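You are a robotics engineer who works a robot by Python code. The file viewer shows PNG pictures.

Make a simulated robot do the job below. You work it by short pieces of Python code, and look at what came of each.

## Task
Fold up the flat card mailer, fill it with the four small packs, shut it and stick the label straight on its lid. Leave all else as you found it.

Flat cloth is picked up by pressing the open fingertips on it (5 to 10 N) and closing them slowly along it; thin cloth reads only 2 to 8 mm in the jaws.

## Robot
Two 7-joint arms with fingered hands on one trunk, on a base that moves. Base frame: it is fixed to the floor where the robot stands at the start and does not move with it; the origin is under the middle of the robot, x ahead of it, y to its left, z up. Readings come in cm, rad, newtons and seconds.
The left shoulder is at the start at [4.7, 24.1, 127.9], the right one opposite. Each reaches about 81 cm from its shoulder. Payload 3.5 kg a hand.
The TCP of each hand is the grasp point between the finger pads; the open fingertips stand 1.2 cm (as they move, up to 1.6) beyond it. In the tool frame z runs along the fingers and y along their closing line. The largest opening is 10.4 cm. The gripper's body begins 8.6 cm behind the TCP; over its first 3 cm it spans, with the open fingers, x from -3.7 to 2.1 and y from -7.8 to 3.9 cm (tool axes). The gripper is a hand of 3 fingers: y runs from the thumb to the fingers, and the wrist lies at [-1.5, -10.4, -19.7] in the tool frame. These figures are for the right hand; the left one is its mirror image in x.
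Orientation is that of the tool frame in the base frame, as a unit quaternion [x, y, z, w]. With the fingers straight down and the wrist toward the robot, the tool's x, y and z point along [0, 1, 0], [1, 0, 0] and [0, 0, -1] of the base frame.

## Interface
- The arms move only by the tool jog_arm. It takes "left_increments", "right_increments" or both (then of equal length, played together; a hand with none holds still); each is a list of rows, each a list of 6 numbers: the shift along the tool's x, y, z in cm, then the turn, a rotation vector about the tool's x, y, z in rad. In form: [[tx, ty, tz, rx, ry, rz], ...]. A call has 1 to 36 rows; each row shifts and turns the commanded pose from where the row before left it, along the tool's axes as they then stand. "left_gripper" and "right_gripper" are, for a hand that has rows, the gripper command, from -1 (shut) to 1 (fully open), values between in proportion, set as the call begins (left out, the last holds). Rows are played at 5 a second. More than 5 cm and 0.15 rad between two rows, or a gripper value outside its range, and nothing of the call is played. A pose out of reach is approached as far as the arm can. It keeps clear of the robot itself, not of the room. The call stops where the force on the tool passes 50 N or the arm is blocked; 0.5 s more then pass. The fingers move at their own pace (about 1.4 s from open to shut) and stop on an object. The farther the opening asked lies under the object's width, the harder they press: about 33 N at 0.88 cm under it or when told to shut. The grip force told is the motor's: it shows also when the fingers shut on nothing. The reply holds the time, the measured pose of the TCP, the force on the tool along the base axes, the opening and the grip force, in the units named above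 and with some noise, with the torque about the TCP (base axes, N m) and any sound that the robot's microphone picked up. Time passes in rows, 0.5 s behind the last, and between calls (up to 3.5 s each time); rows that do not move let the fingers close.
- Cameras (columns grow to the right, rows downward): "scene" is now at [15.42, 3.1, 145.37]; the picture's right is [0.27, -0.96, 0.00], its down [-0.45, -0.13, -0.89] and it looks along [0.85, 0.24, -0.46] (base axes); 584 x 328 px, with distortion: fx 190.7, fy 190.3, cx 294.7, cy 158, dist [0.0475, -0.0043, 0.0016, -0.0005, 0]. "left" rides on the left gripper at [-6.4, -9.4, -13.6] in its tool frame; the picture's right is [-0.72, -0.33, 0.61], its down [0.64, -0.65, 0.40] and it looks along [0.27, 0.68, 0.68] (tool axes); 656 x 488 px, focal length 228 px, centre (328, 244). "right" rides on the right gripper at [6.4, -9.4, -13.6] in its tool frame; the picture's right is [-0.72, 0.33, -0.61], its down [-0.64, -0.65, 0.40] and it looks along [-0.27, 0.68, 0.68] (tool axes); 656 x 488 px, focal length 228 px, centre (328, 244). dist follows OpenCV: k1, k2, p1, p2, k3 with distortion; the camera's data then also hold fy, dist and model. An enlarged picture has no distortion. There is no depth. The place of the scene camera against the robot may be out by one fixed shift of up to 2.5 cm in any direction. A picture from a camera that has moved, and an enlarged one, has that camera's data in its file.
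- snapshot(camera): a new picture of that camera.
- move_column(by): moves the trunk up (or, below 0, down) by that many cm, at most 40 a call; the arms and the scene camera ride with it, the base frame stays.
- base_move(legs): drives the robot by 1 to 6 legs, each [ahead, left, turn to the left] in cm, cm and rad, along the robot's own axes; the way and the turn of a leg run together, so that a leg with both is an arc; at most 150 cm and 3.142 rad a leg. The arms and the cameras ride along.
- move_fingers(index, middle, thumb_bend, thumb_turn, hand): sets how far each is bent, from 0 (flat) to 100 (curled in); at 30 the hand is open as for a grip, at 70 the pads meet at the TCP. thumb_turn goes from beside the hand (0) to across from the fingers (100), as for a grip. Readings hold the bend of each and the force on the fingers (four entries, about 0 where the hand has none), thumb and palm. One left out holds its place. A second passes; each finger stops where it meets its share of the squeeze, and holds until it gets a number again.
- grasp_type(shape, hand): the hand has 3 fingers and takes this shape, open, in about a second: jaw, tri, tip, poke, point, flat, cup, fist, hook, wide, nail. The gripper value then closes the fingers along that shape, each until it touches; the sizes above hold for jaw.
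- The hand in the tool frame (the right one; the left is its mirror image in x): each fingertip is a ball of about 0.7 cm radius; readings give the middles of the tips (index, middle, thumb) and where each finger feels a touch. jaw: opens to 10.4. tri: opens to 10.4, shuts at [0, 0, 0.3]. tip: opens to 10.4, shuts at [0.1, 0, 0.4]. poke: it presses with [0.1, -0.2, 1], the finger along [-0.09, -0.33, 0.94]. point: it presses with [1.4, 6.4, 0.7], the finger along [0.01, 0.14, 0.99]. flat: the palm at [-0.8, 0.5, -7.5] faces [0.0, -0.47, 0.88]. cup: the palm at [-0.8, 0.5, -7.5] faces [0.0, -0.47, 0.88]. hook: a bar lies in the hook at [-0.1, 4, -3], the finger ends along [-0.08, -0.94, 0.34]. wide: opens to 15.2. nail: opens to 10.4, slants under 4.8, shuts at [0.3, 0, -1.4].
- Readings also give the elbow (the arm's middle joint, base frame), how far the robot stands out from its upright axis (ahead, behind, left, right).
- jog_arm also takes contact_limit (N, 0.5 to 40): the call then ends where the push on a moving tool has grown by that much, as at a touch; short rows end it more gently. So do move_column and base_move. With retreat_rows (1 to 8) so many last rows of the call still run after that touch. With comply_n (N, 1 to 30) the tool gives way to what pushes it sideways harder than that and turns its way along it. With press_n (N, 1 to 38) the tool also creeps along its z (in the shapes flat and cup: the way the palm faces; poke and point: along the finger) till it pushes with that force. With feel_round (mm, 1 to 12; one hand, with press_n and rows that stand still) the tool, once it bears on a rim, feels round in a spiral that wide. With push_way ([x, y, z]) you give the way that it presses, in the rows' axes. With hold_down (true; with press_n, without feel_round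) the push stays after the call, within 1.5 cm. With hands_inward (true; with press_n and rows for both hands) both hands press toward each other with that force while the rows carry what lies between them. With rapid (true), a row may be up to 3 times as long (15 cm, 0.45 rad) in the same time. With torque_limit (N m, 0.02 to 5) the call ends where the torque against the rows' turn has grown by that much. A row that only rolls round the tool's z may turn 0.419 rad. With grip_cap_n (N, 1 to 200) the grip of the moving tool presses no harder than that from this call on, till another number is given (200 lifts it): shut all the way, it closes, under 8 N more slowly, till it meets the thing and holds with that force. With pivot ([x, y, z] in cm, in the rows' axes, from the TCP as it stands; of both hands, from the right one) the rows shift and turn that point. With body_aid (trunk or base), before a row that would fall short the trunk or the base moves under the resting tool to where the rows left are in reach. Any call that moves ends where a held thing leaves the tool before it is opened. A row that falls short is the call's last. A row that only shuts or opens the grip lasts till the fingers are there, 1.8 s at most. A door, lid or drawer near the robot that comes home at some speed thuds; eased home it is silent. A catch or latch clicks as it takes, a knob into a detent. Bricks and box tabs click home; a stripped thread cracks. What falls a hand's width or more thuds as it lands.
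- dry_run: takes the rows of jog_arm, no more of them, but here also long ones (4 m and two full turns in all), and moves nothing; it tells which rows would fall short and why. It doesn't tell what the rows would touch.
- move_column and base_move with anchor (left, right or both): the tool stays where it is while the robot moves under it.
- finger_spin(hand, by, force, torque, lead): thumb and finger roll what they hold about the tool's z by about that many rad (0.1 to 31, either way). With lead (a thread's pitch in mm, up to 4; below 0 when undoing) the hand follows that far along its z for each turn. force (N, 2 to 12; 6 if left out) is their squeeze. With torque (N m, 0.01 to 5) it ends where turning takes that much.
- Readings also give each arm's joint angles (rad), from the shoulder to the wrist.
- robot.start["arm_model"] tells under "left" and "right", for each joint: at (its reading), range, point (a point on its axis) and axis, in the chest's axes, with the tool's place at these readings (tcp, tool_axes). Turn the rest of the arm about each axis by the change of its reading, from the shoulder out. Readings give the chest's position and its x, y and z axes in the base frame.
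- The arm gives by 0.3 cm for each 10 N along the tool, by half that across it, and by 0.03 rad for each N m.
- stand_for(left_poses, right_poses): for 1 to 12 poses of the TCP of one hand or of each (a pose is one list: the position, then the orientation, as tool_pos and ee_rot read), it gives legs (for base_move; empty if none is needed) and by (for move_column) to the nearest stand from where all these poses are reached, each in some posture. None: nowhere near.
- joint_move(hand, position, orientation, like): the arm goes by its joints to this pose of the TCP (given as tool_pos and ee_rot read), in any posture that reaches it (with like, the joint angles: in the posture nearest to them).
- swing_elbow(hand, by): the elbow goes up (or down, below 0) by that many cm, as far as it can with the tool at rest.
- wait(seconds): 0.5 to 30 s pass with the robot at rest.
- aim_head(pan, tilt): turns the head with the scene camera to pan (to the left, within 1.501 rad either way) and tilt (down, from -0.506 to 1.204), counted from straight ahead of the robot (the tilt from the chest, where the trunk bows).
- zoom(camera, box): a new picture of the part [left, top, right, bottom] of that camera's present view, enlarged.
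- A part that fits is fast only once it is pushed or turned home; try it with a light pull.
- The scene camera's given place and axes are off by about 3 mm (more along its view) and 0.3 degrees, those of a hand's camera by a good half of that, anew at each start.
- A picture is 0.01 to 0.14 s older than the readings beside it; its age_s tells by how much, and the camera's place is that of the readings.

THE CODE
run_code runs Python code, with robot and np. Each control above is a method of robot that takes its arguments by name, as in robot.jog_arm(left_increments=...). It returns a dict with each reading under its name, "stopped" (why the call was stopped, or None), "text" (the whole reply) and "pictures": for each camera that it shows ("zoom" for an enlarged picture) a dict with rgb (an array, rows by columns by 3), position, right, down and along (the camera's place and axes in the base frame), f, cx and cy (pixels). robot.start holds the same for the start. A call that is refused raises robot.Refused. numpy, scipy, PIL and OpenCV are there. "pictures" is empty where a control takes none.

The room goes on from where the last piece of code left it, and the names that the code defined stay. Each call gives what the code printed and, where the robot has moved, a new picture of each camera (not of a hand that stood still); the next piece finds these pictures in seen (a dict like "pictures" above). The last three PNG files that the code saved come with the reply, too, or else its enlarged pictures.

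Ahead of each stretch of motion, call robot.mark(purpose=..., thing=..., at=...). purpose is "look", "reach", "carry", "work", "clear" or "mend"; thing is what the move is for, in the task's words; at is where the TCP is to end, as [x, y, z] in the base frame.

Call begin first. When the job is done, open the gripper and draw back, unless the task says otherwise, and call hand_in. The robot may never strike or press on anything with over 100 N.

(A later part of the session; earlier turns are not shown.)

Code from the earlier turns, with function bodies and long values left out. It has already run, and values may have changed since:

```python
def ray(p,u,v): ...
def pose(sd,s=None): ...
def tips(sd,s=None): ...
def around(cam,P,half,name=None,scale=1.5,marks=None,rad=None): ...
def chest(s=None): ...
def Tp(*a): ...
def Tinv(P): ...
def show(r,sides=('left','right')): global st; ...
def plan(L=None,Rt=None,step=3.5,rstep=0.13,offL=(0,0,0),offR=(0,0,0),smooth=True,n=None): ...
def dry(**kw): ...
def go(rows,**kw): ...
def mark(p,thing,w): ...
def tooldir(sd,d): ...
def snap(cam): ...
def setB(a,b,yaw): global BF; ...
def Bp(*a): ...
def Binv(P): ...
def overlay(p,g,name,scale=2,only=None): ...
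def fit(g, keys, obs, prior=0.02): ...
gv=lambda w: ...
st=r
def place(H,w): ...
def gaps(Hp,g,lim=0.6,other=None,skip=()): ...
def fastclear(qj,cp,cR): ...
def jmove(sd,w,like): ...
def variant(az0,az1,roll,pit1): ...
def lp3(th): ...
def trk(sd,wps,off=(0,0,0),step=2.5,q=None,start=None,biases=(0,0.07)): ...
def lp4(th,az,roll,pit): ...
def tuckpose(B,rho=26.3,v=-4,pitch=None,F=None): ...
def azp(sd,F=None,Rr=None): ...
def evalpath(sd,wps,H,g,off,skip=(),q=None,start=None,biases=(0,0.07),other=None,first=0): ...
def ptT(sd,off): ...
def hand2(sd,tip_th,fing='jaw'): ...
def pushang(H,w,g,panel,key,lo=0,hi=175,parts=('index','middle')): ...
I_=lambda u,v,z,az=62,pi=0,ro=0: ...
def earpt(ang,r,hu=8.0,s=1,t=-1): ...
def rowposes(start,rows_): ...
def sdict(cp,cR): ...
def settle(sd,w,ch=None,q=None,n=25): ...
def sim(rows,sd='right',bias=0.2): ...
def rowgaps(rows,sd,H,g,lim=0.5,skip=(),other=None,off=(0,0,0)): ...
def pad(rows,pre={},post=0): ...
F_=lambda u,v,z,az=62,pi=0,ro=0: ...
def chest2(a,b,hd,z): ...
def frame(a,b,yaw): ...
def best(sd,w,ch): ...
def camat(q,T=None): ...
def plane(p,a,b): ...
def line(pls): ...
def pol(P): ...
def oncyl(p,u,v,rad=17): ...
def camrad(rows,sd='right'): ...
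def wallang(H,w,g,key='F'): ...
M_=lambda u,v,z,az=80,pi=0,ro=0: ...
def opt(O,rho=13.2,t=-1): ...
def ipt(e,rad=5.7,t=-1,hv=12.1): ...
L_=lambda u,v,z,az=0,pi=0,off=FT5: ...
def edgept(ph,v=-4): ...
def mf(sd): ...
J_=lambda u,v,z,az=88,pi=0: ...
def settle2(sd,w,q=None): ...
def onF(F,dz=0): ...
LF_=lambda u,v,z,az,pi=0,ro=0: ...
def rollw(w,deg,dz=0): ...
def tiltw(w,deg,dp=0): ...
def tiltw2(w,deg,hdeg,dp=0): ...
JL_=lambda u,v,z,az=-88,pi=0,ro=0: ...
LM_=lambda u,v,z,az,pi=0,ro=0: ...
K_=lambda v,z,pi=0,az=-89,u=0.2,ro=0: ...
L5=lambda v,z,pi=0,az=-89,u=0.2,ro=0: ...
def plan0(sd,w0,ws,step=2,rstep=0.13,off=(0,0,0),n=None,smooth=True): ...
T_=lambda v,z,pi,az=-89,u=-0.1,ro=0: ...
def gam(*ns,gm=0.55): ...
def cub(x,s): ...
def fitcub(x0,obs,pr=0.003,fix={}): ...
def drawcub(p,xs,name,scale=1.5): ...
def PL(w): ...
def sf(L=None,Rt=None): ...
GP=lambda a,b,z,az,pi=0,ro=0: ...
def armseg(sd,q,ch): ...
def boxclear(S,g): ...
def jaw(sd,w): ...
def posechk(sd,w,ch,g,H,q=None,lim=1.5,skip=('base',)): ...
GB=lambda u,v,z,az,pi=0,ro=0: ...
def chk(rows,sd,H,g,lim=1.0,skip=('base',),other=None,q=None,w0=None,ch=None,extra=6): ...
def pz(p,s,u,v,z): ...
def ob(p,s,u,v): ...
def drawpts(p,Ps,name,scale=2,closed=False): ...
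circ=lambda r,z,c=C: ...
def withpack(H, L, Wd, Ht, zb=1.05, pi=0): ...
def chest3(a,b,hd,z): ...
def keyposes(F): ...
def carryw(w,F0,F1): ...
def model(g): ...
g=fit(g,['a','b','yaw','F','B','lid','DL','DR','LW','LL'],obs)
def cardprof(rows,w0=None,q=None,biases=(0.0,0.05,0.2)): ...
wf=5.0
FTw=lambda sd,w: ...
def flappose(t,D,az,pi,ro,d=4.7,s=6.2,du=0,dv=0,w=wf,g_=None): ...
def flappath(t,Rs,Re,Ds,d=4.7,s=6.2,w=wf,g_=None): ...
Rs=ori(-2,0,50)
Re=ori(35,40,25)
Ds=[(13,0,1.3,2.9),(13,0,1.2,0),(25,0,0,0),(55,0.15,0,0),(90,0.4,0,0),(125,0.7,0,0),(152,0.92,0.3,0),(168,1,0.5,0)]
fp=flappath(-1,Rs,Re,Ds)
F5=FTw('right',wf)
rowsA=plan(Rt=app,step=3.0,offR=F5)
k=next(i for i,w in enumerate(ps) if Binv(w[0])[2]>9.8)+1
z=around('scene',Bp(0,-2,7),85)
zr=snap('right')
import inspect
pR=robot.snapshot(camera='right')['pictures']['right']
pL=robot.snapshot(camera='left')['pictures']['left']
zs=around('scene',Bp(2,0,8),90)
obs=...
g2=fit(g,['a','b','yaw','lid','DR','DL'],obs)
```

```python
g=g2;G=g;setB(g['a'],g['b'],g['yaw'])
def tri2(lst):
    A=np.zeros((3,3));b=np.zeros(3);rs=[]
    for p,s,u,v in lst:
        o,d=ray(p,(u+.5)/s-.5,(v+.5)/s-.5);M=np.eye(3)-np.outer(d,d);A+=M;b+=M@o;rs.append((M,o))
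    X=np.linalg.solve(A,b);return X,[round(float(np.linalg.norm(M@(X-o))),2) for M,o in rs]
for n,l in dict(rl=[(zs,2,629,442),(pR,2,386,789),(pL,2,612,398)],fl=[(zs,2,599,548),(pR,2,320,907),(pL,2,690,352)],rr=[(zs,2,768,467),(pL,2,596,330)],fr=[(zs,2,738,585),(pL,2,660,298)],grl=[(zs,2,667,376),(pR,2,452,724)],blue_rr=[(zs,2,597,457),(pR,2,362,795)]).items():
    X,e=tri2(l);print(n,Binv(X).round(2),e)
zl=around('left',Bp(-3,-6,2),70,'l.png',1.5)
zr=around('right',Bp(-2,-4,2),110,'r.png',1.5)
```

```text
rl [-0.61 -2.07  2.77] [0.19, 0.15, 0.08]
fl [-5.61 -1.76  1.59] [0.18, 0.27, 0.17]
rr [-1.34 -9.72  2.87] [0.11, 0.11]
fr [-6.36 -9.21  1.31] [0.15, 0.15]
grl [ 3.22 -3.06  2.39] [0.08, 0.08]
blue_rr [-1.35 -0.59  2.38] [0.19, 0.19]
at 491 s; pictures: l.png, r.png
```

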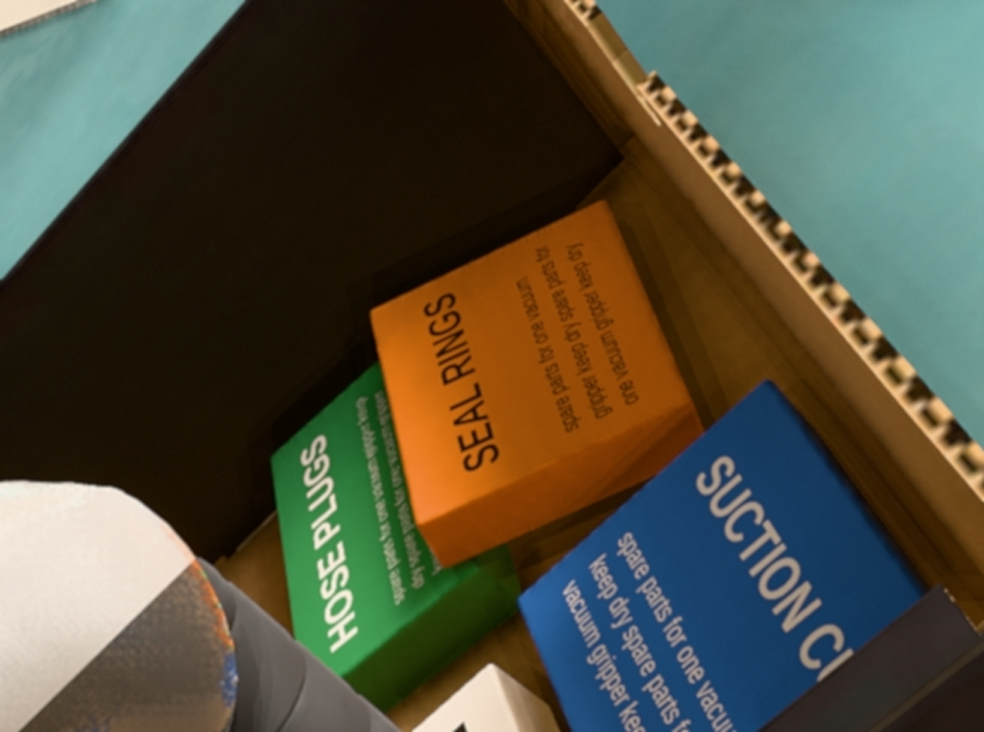

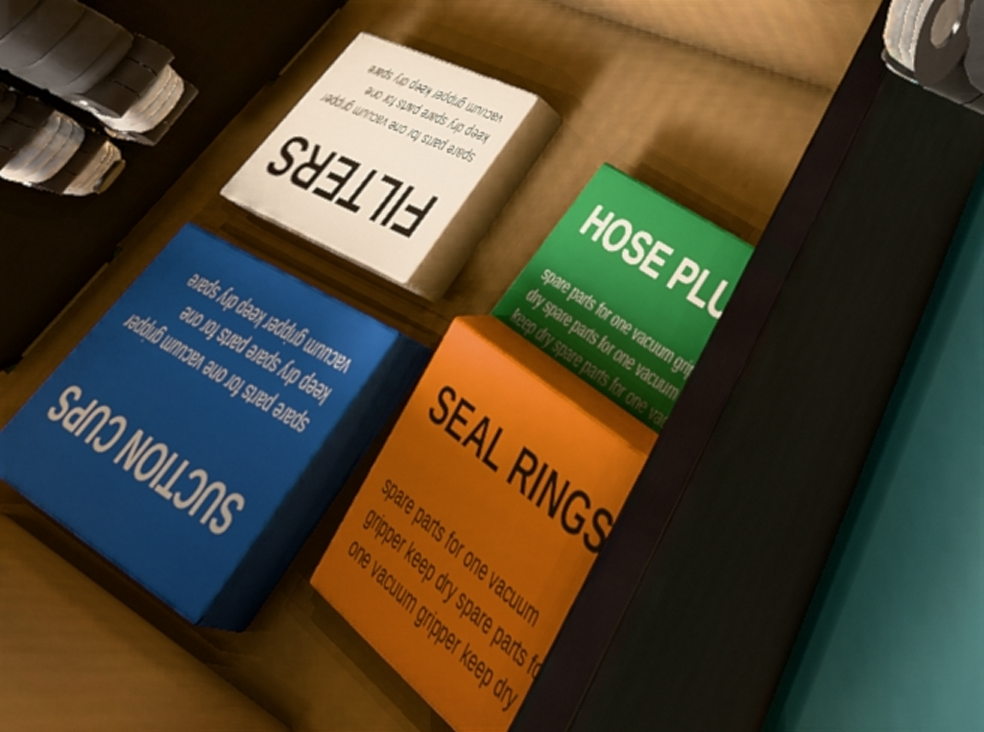

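```python
for n,l in dict(rl=[(zs,2,629,442),(zr,1.5,456,317),(zl,1.5,420,527)],rlb=[(zr,1.5,490,314),(zl,1.5,441,566)],fl=[(zs,2,599,548),(zr,1.5,311,585),(zl,1.5,690,400)],rr=[(zs,2,768,467),(zl,1.5,372,312)],fr=[(zs,2,738,585),(zl,1.5,603,201)],grl=[(zs,2,667,376),(zr,1.5,606,163),(zl,1.5,297,636)],blue_rr=[(zs,2,597,457),(zr,1.5,400,333),(zl,1.5,519,598)],blue_fr=[(zr,1.5,197,625),(zl,1.5,768,380)]).items():
    X,e=tri2(l);print(n,Binv(X).round(2),e)
print(Binv(zr['position']),Binv(zl['position']),Binv(zs['position']))
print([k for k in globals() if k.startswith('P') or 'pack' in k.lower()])
```

```text
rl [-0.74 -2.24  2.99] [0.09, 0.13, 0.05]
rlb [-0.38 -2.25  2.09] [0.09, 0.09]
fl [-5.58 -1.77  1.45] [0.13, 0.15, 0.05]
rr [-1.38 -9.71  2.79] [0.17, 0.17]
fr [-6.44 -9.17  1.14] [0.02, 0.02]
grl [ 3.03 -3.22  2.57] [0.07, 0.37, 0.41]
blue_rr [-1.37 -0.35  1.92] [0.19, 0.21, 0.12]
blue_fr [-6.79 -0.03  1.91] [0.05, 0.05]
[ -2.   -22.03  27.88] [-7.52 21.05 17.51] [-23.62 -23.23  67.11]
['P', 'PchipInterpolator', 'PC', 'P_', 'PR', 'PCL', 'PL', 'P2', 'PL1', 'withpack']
at 491 s; pictures: none, as the robot has not moved
```

```python
def onz(p,s,u,v,z):
    o,d=ray(p,(u+.5)/s-.5,(v+.5)/s-.5);z0=Bp(0,0,z)[2];return Binv(o+d*(z0-o[2])/d[2])
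print('green rr',onz(zl,1.5,272,458,2.3),'blue rl',onz(zr,1.5,188,224,1.9),'white rl',onz(zr,1.5,362,33,1.8),'white fl',onz(zr,1.5,221,192,1.8))
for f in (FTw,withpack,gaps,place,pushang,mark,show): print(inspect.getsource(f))
print(F5,wf,Rs.as_quat(),azp(pose('right')[1]) if False else '')
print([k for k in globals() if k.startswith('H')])
```

```text
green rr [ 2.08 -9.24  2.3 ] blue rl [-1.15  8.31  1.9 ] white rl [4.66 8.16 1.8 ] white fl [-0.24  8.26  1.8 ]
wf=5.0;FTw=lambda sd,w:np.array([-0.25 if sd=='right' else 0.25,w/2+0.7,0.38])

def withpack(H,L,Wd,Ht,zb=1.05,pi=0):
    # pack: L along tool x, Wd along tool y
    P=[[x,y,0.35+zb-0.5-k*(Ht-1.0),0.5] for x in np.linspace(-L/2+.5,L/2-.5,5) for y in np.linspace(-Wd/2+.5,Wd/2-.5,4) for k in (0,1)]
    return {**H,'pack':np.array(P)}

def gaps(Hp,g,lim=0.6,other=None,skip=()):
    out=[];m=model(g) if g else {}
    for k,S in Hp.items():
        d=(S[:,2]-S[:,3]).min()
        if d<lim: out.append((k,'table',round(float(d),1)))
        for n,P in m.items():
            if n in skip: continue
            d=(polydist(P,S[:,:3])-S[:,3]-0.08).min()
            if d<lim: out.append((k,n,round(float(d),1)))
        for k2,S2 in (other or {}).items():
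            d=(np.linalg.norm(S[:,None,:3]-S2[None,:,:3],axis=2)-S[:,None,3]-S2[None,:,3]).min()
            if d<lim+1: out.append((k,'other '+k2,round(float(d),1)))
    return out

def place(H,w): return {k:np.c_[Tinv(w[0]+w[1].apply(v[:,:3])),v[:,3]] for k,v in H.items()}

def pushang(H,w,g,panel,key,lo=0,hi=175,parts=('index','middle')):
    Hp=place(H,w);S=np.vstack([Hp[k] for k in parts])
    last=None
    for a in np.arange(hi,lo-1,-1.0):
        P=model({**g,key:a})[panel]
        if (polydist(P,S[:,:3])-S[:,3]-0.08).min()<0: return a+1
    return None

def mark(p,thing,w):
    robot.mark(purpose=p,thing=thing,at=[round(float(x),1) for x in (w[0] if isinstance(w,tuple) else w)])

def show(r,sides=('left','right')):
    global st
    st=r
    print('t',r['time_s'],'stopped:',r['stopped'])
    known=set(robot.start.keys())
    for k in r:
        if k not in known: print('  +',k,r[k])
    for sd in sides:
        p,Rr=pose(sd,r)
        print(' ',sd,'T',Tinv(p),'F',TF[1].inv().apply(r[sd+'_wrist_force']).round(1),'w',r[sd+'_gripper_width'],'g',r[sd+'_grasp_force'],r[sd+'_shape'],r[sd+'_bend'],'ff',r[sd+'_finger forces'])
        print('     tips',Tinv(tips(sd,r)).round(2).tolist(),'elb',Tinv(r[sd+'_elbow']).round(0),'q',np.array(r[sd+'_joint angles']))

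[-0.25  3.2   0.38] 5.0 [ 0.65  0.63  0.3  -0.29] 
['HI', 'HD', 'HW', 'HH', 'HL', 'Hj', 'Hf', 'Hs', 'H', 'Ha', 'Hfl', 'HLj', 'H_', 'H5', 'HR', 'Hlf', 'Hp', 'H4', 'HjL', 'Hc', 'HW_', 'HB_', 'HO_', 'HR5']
at 491 s; pictures: none, as the robot has not moved
```

```python
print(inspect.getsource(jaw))
HR5=jaw('right',5)
fp=flappath(-1,Rs,Re,Ds)
print('now',Binv(tips('right')).round(2))
for w,d in zip(fp,Ds):
    print(d[0],Binv(w[0]+w[1].apply(F5)).round(1),'flap',pushang(HR5,w,g,'DR','DR'),gaps(place(HR5,w),{**g,'DR':min(d[0],170)+8},0.8,None,('base',)))
rows=plan(Rt=fp[2:],offR=F5,step=1.2,rstep=0.08)
oth=place(jaw('left',0.8),pose('left'))
chk(rows,'right',HR5,g,0.6,('base','DR'),oth)
dry(rows)
```

```text
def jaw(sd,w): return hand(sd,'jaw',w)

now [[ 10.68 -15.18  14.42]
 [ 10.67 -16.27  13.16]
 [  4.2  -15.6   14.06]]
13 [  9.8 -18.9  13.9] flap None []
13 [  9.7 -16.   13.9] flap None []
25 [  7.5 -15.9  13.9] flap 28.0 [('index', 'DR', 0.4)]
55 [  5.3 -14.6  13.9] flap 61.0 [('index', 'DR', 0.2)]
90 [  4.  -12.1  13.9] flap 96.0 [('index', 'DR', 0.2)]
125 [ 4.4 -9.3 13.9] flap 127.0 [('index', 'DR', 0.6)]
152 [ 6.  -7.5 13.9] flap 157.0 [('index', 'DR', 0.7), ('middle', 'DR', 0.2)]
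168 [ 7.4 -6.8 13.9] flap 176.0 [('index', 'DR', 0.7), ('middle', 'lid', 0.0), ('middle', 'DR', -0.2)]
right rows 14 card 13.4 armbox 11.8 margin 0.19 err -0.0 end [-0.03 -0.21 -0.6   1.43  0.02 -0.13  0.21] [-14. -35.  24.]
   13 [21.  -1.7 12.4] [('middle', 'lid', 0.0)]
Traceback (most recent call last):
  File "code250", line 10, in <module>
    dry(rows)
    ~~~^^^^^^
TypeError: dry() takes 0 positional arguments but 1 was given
at 491 s; pictures: none, as the robot has not moved
```

```python
mark('work','right dust flap of the mailer',fp[-1])
r=go(rows,contact_limit=15)
print(Binv(tips('right')).round(2))
zs=around('scene',Bp(2,0,9),90,'s.png',2)
```

```text
t 498.0 stopped: None
  + left_still pressing with 20
  + left_touch [[-0.31, 0.37, 0.4], [1.07, 0.46, 0.43], [0.09, -0.65, 0.23]]
  + right_touch [None, [-1.18, 5.01, -0.19], None]
  + right joints allow a turn about the tool's z of [0.524, -2.443]
  right T [21.14 -1.63 12.49] F [-1.5 -2.2 -0.6] w 4.99 g 0.0 jaw [50.0, 51.0, 52.0, 100.0] ff [0.0, 2.1, 0.1, 0.1, 0.0, 0.0]
     tips [[23.46, -0.22, 14.31], [24.31, -1.48, 13.62], [18.65, -2.1, 10.35]] elb [ -2. -43.  26.] q [ 0.41  0.12 -1.28  1.44 -1.01 -0.56  1.93]
[[ 7.07 -6.11 14.31]
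 [ 7.92 -7.37 13.62]
 [ 2.26 -8.   10.35]]
at 498 s; pictures: scene, right, s.png
```

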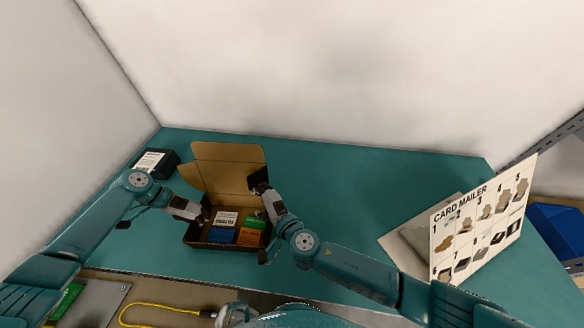

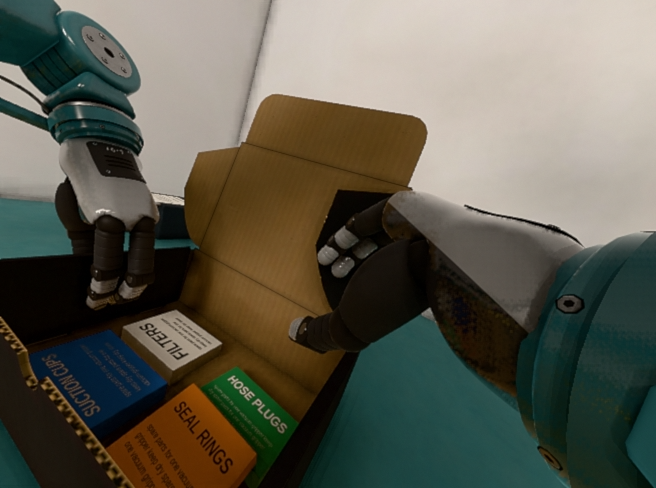

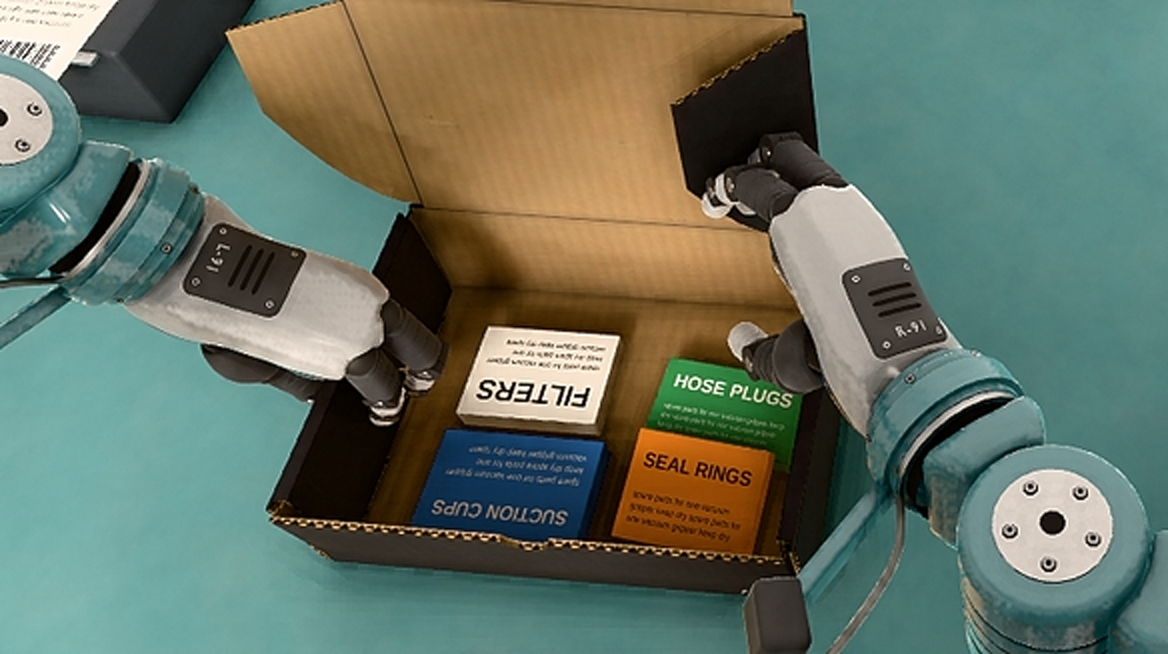

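```python
pR=seen['right']
obs=[(zs,2,'lid',1,803,17),(zs,2,'lid',3,411,203),(zs,2,'F',2,270,516),(zs,2,'base',3,338,565),(zs,2,'DR',5,673,106),(zs,2,'DR',4,686,180),(zs,2,'DL',5,228,31),
(pR,1,'lid',1,412,189),(pR,1,'lid',2,243,143),(pR,1,'DR',5,338,190),(pR,1,'DR',4,316,245),(pR,1,'DL',5,197,153),(pR,1,'lid',3,192,249)]
g2=fit({**g,'DR':150},['a','b','yaw','lid','DR','DL'],obs)
overlay(pR,g2,'r.png',2);overlay(zs,g2,'s.png',2)
pL=robot.snapshot(camera='left')['pictures']['left'];overlay(pL,g2,'l.png',2)
```

```text
{'a': 17.5, 'b': 6.26, 'yaw': 3.0, 'lid': -8.52, 'DR': 151.57, 'DL': -3.35} err [0.2  0.38 0.09 0.42 0.22 0.25 0.28 0.42 0.41 0.42 0.35 0.32 0.38]
at 498 s; pictures: r.png, s.png, l.png
```

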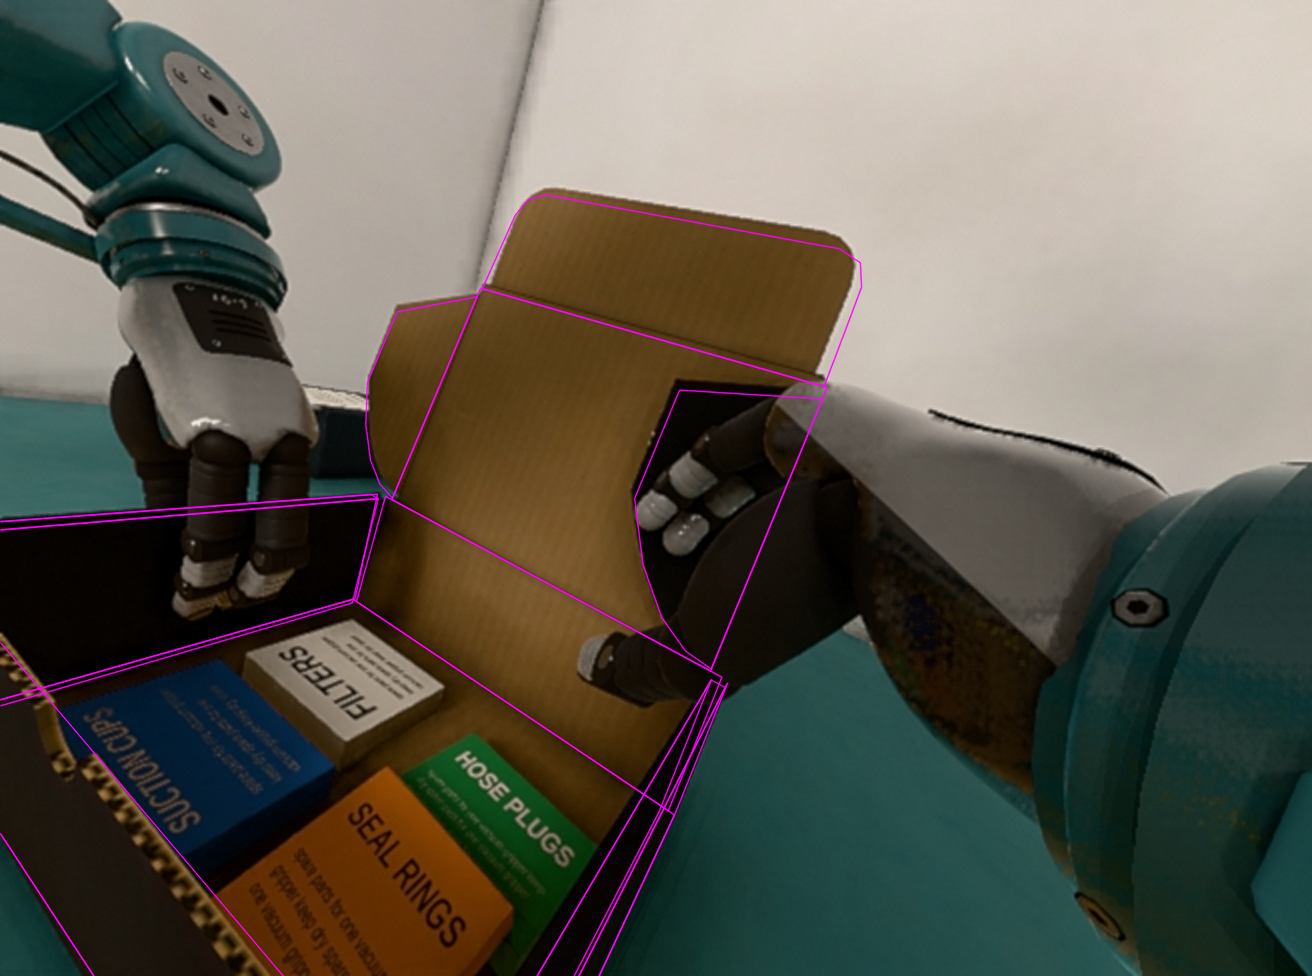

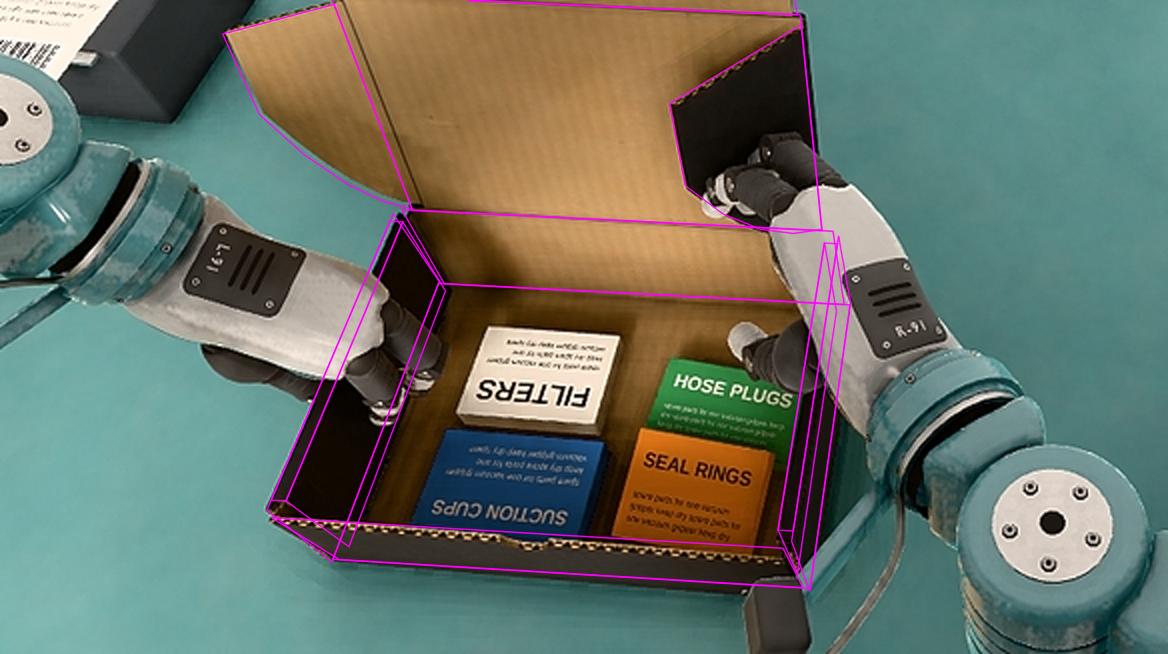

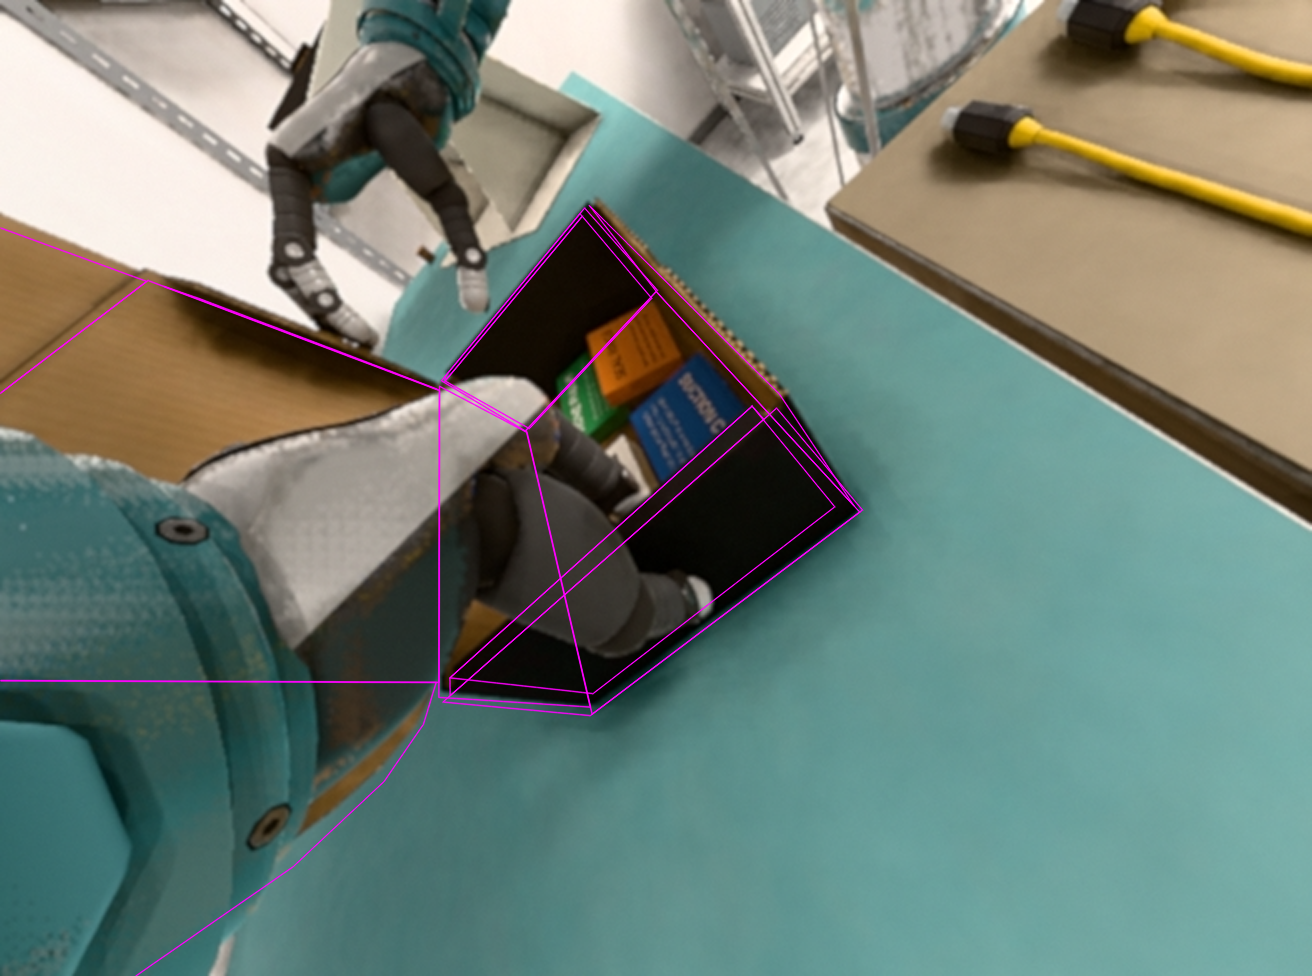

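```python
g=g2;G=g;setB(g['a'],g['b'],g['yaw'])
p,Rr=pose('right')
w=(p+BF[1].apply([1.55,0.1,0]),Rr)
print(pushang(HR5,pose('right'),g,'DR','DR',hi=179),pushang(HR5,w,g,'DR','DR',hi=179),gaps(place(HR5,w),g,0.8,None,('base','DR')))
rows=plan(Rt=[w],n=4)
mark('work','right dust flap of the mailer',w)
r=go(rows,contact_limit=3)
zs=around('scene',Bp(2,0,11),90,'s.png',2)
```

```text
148.0 170.0 [('middle', 'lid', 0.6)]
t 499.1 stopped: None
  + left_still pressing with 20
  + left_touch [[-0.28, 0.4, 0.39], [1.12, 0.4, 0.35], [0.09, -0.52, 0.31]]
  + right_touch [None, [-1.31, 5.04, -0.16], None]
  + right joints allow a turn about the tool's z of [0.524, -2.269]
  right T [22.54 -1.52 12.43] F [-1.5 -0.2  0.2] w 4.99 g 0.0 jaw [50.0, 51.0, 52.0, 100.0] ff [0.1, 2.1, 0.0, 0.0, 0.0, 0.0]
     tips [[24.85, -0.11, 14.24], [25.7, -1.37, 13.55], [20.04, -1.99, 10.3]] elb [ -1. -43.  26.] q [ 0.43  0.1  -1.26  1.39 -1.   -0.53  1.95]
at 499 s; pictures: scene, right, s.png
```

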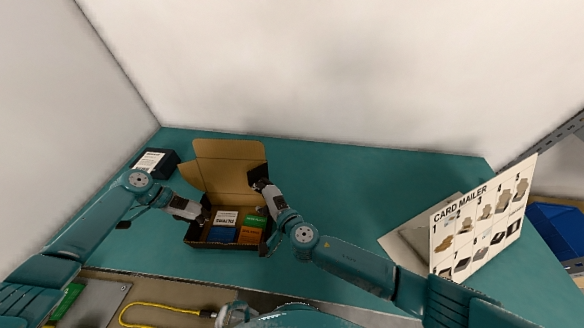

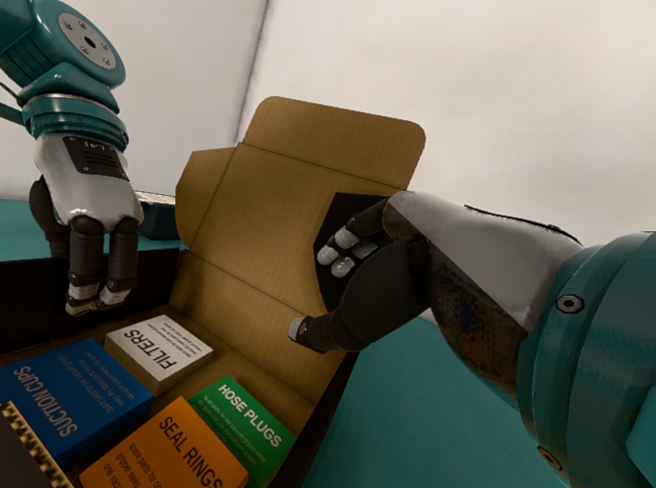

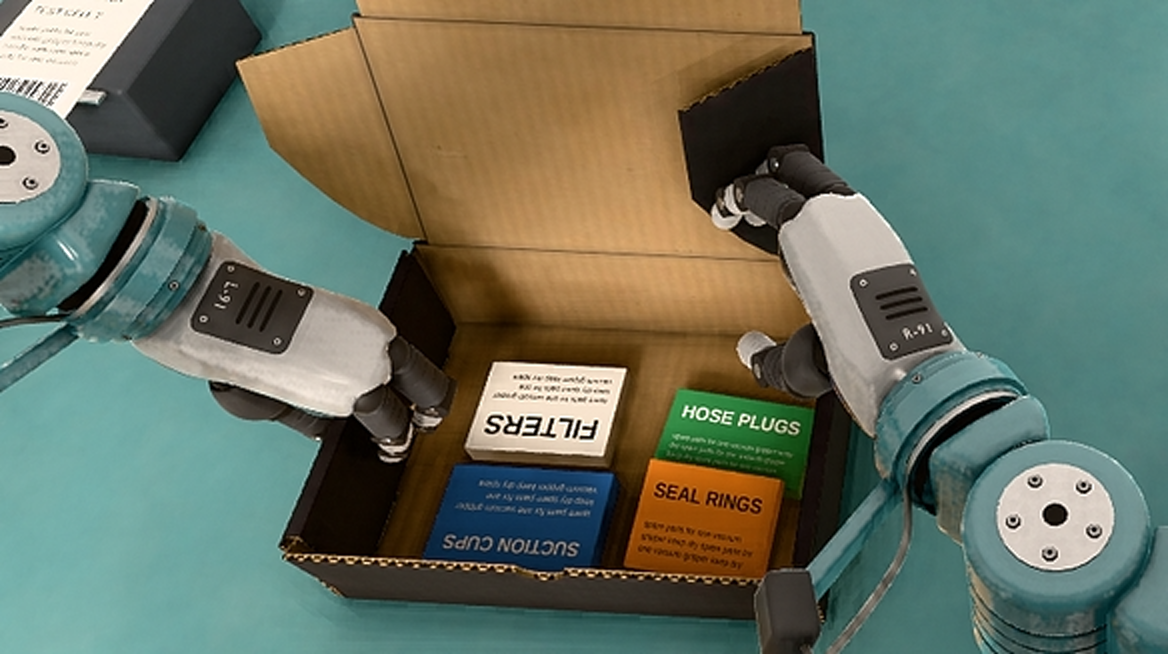

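```python
pR=seen['right']
obs=[(zs,2,'lid',1,812,35),(zs,2,'lid',2,352,16),(zs,2,'lid',3,418,240),(zs,2,'F',2,282,550),(zs,2,'base',3,348,597),(zs,2,'DR',5,680,113),(zs,2,'DR',4,693,200),(zs,2,'DL',5,238,62),
(pR,1,'lid',1,408,191),(pR,1,'lid',2,238,143),(pR,1,'DR',5,335,193),(pR,1,'DR',4,313,246),(pR,1,'DL',5,192,151),(pR,1,'lid',3,182,249)]
g2=fit({**g,'DR':150},['a','b','yaw','lid','DR','DL'],obs)
overlay(pR,g2,'r.png',2);overlay(zs,g2,'s.png',2)
pL=robot.snapshot(camera='left')['pictures']['left'];overlay(pL,g2,'l.png',2)
print(Tinv(pose('left')[0]),azp(pose('left')[1]),st['left_wrist_force'],st['left_finger forces'],st['left_gripper_width'],st['left_grasp_force'])
```

```text
{'a': 17.86, 'b': 6.28, 'yaw': 3.79, 'lid': -12.19, 'DR': 155.89, 'DL': -1.23} err [0.25 0.35 0.26 0.05 0.35 0.19 0.14 0.27 0.57 0.2  0.31 0.24 0.45 0.47]
Traceback (most recent call last):
  File "code254", line 7, in <module>
    print(Tinv(pose('left')[0]),azp(pose('left')[1]),st['left_wrist_force'],st['left_finger forces'],st['left_gripper_width'],st['left_grasp_force'])
                                ~~~^^^^^^^^^^^^^^^^^
  File "code86", line 3, in azp
    M=(F[1].inv()*(Rr or pose(sd)[1])).as_matrix()@np.array([[0,1,0],[1,0,0],[0,0,-1.]]).T
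                         ~~~~^^^^
  File "code9", line 4, in pose
    return np.array(s[sd+'_tool_pos'],float),R.from_quat(s[sd+'_ee_rot'])
                      ~~^~~~~~~~~~~~
TypeError: unsupported operand type(s) for +: 'scipy.spatial.transform._rotation.Rotation' and 'str'
at 499 s; pictures: r.png, s.png, l.png
```

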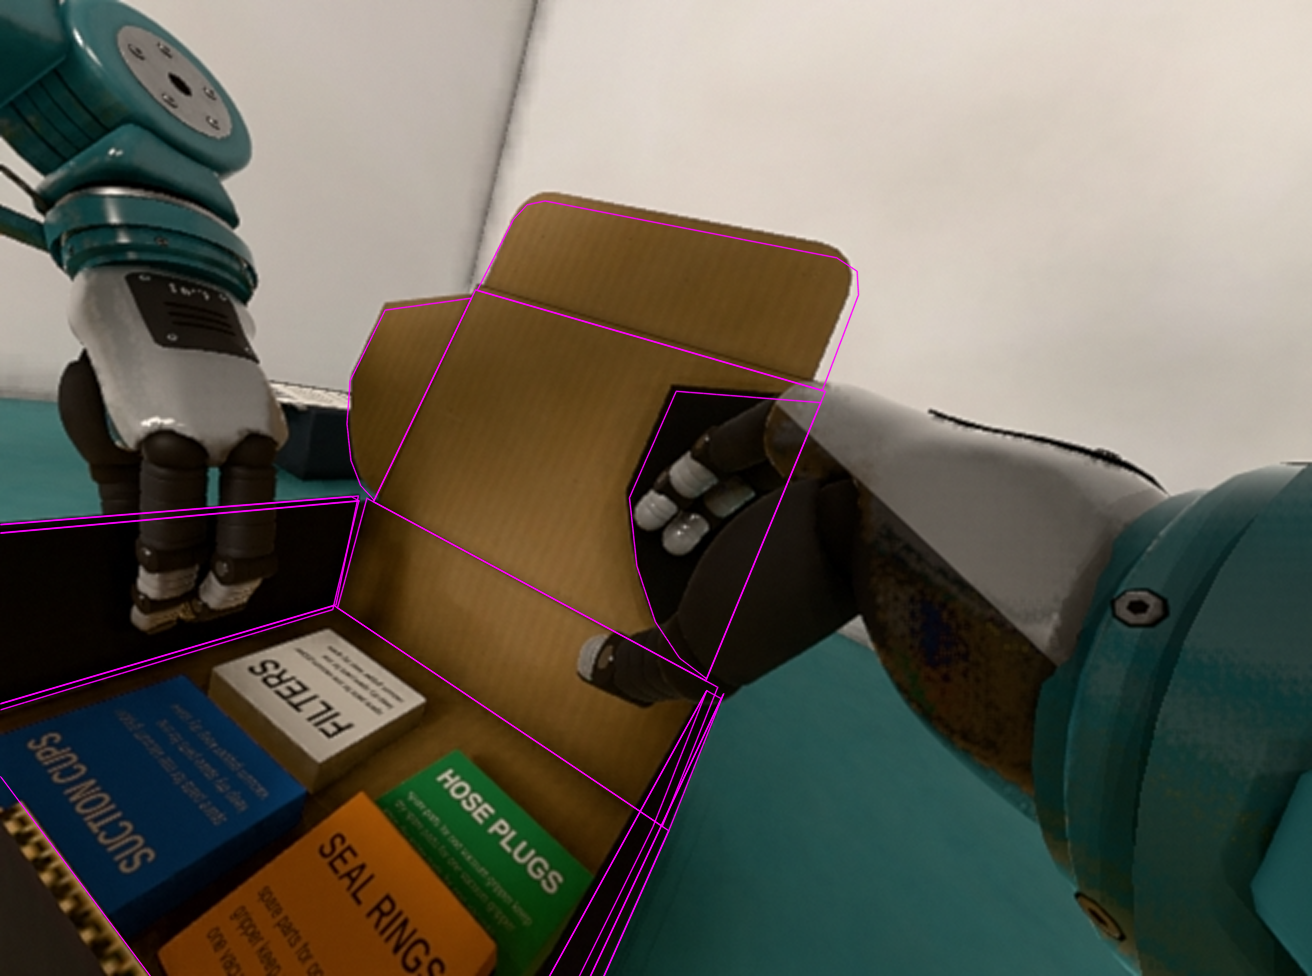

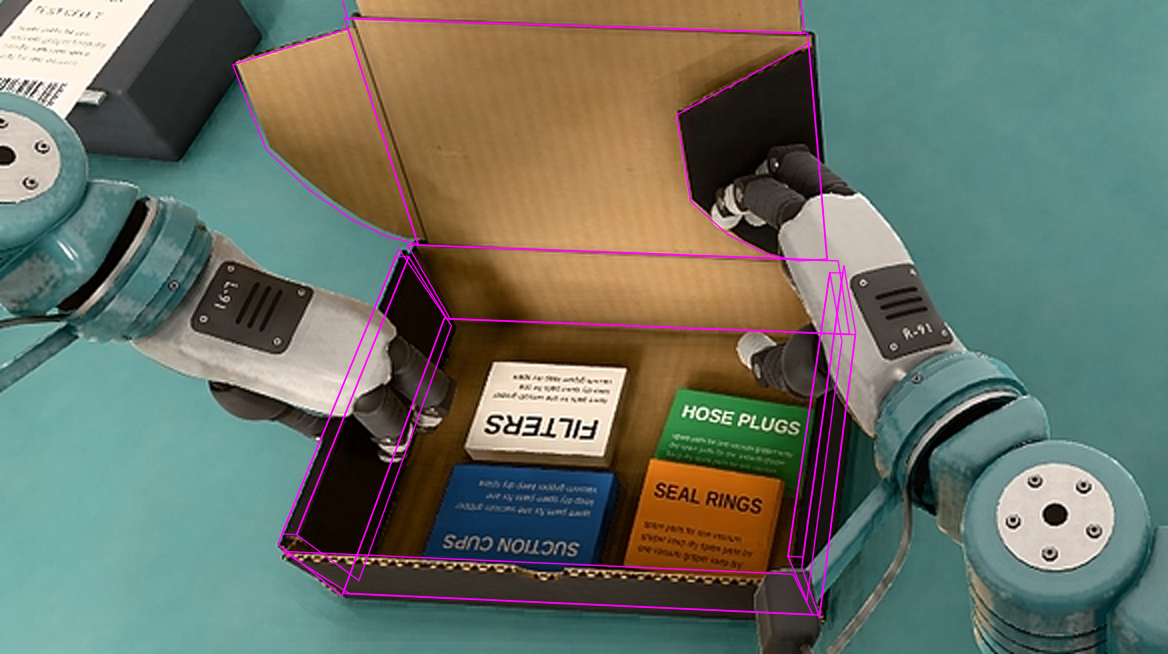

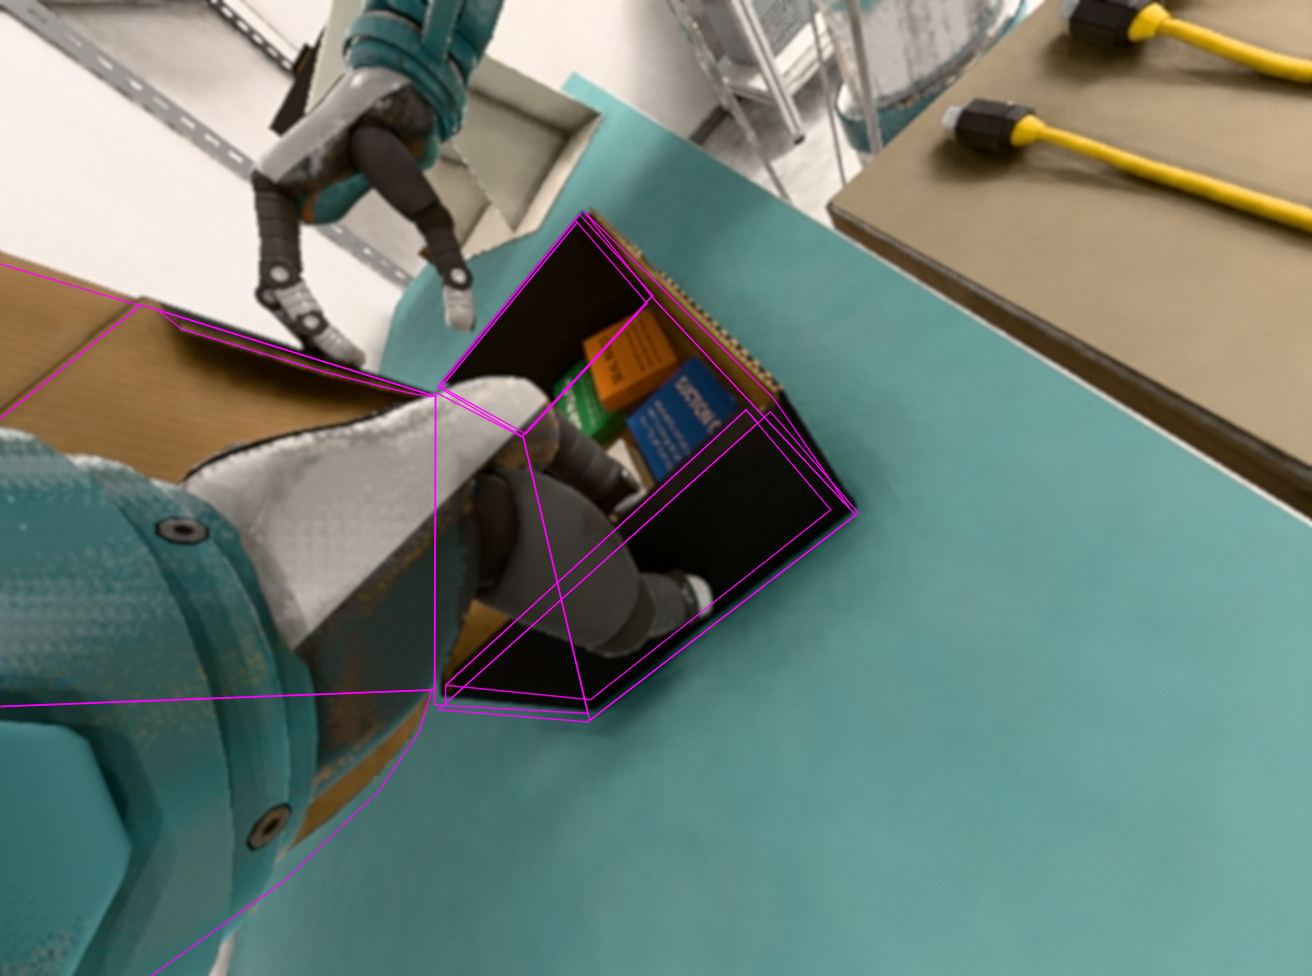

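```python
g=g2;G=g;setB(g['a'],g['b'],g['yaw'])
def lidco(P,g_):
    m=model(g_);Lp=np.array([Tp(x) for x in m['lid']]);e1=Lp[1]-Lp[0];e1/=np.linalg.norm(e1);e2=Lp[3]-Lp[0];e2/=np.linalg.norm(e2);n=np.cross(e1,e2)
    return (np.atleast_2d(P)-Lp[0])@np.array([e1,e2,n]).T
print(lidco(tips('right'),g))
p,Rr=pose('right')
for du,dv,dz in ((0,0.5,-1.8),(0.4,0.5,-1.8),(0.4,0.6,-2.2)):
    w=(p+BF[1].apply([du,dv,dz]),Rr)
    for ld in (-12,-9,-7):
        gg={**g,'lid':ld}
        print((du,dv,dz),ld,lidco(tips('right')+w[0]-p,gg)[1].round(2),pushang(HR5,w,gg,'DR','DR',hi=179),gaps(place(HR5,w),gg,0.8,None,('base','DR')))
```

```text
[[5.89 4.42 3.3 ]
 [5.43 3.1  2.38]
 [0.77 2.86 6.99]]
(0, 0.5, -1.8) -12 [3.7  3.6  1.88] 165.0 []
(0, 0.5, -1.8) -9 [3.79 3.6  1.69] 167.0 []
(0, 0.5, -1.8) -7 [3.85 3.6  1.55] 169.0 [('middle', 'lid', 0.7)]
(0.4, 0.5, -1.8) -12 [3.81 3.6  1.5 ] 170.0 [('middle', 'lid', 0.7)]
(0.4, 0.5, -1.8) -9 [3.88 3.6  1.29] 173.0 [('middle', 'lid', 0.5)]
(0.4, 0.5, -1.8) -7 [3.92 3.6  1.16] 175.0 [('middle', 'lid', 0.3)]
(0.4, 0.6, -2.2) -12 [3.42 3.7  1.39] 172.0 [('middle', 'lid', 0.6)]
(0.4, 0.6, -2.2) -9 [3.49 3.7  1.21] 175.0 [('middle', 'lid', 0.4)]
(0.4, 0.6, -2.2) -7 [3.53 3.7  1.09] 176.0 [('middle', 'lid', 0.3)]
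at 499 s; pictures: none, as the robot has not moved
```

```python
w=(p+BF[1].apply([0.4,0.7,-2.0]),Rr)
rows=plan(Rt=[w],n=5)
mark('work','right dust flap of the mailer',w)
r=go(rows,contact_limit=4)
zs=around('scene',Bp(2,0,11),90,'s.png',2)
```

```text
t 500.6 stopped: None
  + left_still pressing with 20
  + left_touch [[-0.31, 0.42, 0.42], [1.1, 0.42, 0.36], [0.11, -0.51, 0.35]]
  + right_touch [None, [-1.55, 5.0, -0.28], None]
  + right joints allow a turn about the tool's z of [0.524, -2.094]
  right T [22.84 -0.89 10.51] F [-3.2 -1.6  2.3] w 5.03 g 0.0 jaw [50.0, 51.0, 52.0, 100.0] ff [0.0, 3.5, 0.0, 0.1, 0.1, 0.0]
     tips [[25.15, 0.52, 12.33], [26.0, -0.74, 11.65], [20.36, -1.36, 8.36]] elb [ -2. -41.  26.] q [ 0.41  0.05 -1.24  1.27 -1.16 -0.48  2.08]
at 501 s; pictures: scene, right, s.png
```

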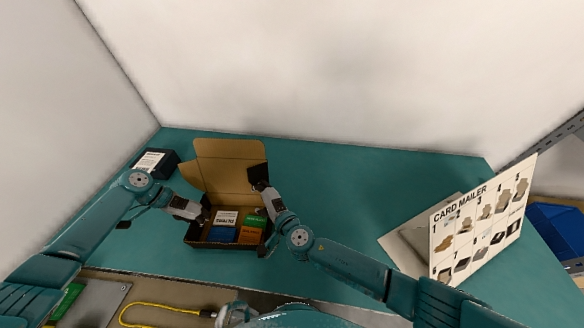

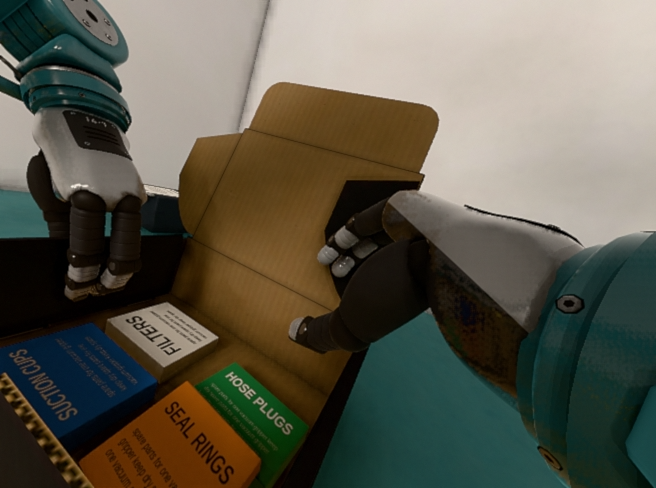

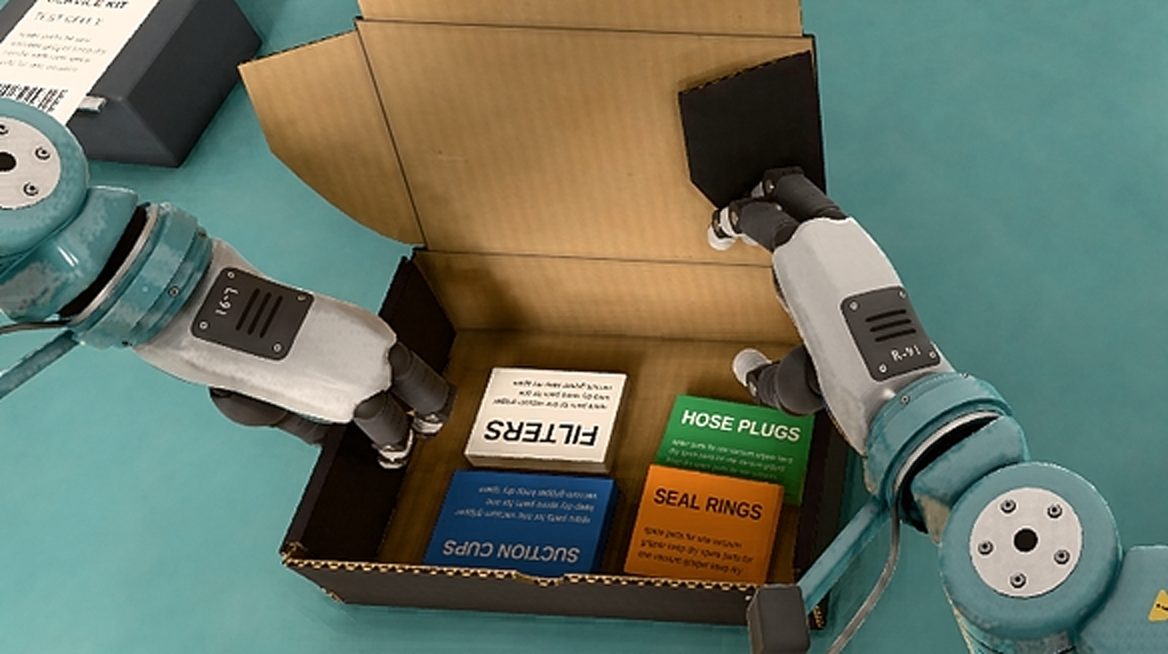

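```python
pR=seen['right']
obs=[(zs,2,'lid',1,814,37),(zs,2,'lid',2,355,19),(zs,2,'lid',3,420,247),(zs,2,'F',2,282,555),(zs,2,'base',3,348,604),(zs,2,'DR',5,679,96),(zs,2,'DR',4,691,180),(zs,2,'DL',5,240,67),
(pR,1,'lid',1,424,175),(pR,1,'lid',2,247,128),(pR,1,'DR',5,346,181),(pR,1,'DL',5,197,139),(pR,1,'lid',3,187,235)]
g2=fit({**g,'DR':160},['a','b','yaw','lid','DR','DL'],obs)
overlay(pR,g2,'r.png',2);overlay(zs,g2,'s.png',2)
print(lidco(tips('right'),g2),pushang(HR5,pose('right'),g2,'DR','DR',hi=179))
zl=around('left',Bp(9,-9,13),70,'l.png',1.5)
```

```text
{'a': 17.85, 'b': 6.19, 'yaw': 3.53, 'lid': -13.56, 'DR': 171.53, 'DL': -0.43} err [0.13 0.17 0.19 0.1  0.36 0.02 0.14 0.08 0.25 0.44 0.24 0.18 0.29]
[[ 4.09  5.15  2.52]
 [ 3.66  3.83  1.58]
 [-1.13  3.56  6.05]] 170.0
at 501 s; pictures: r.png, s.png, l.png
```

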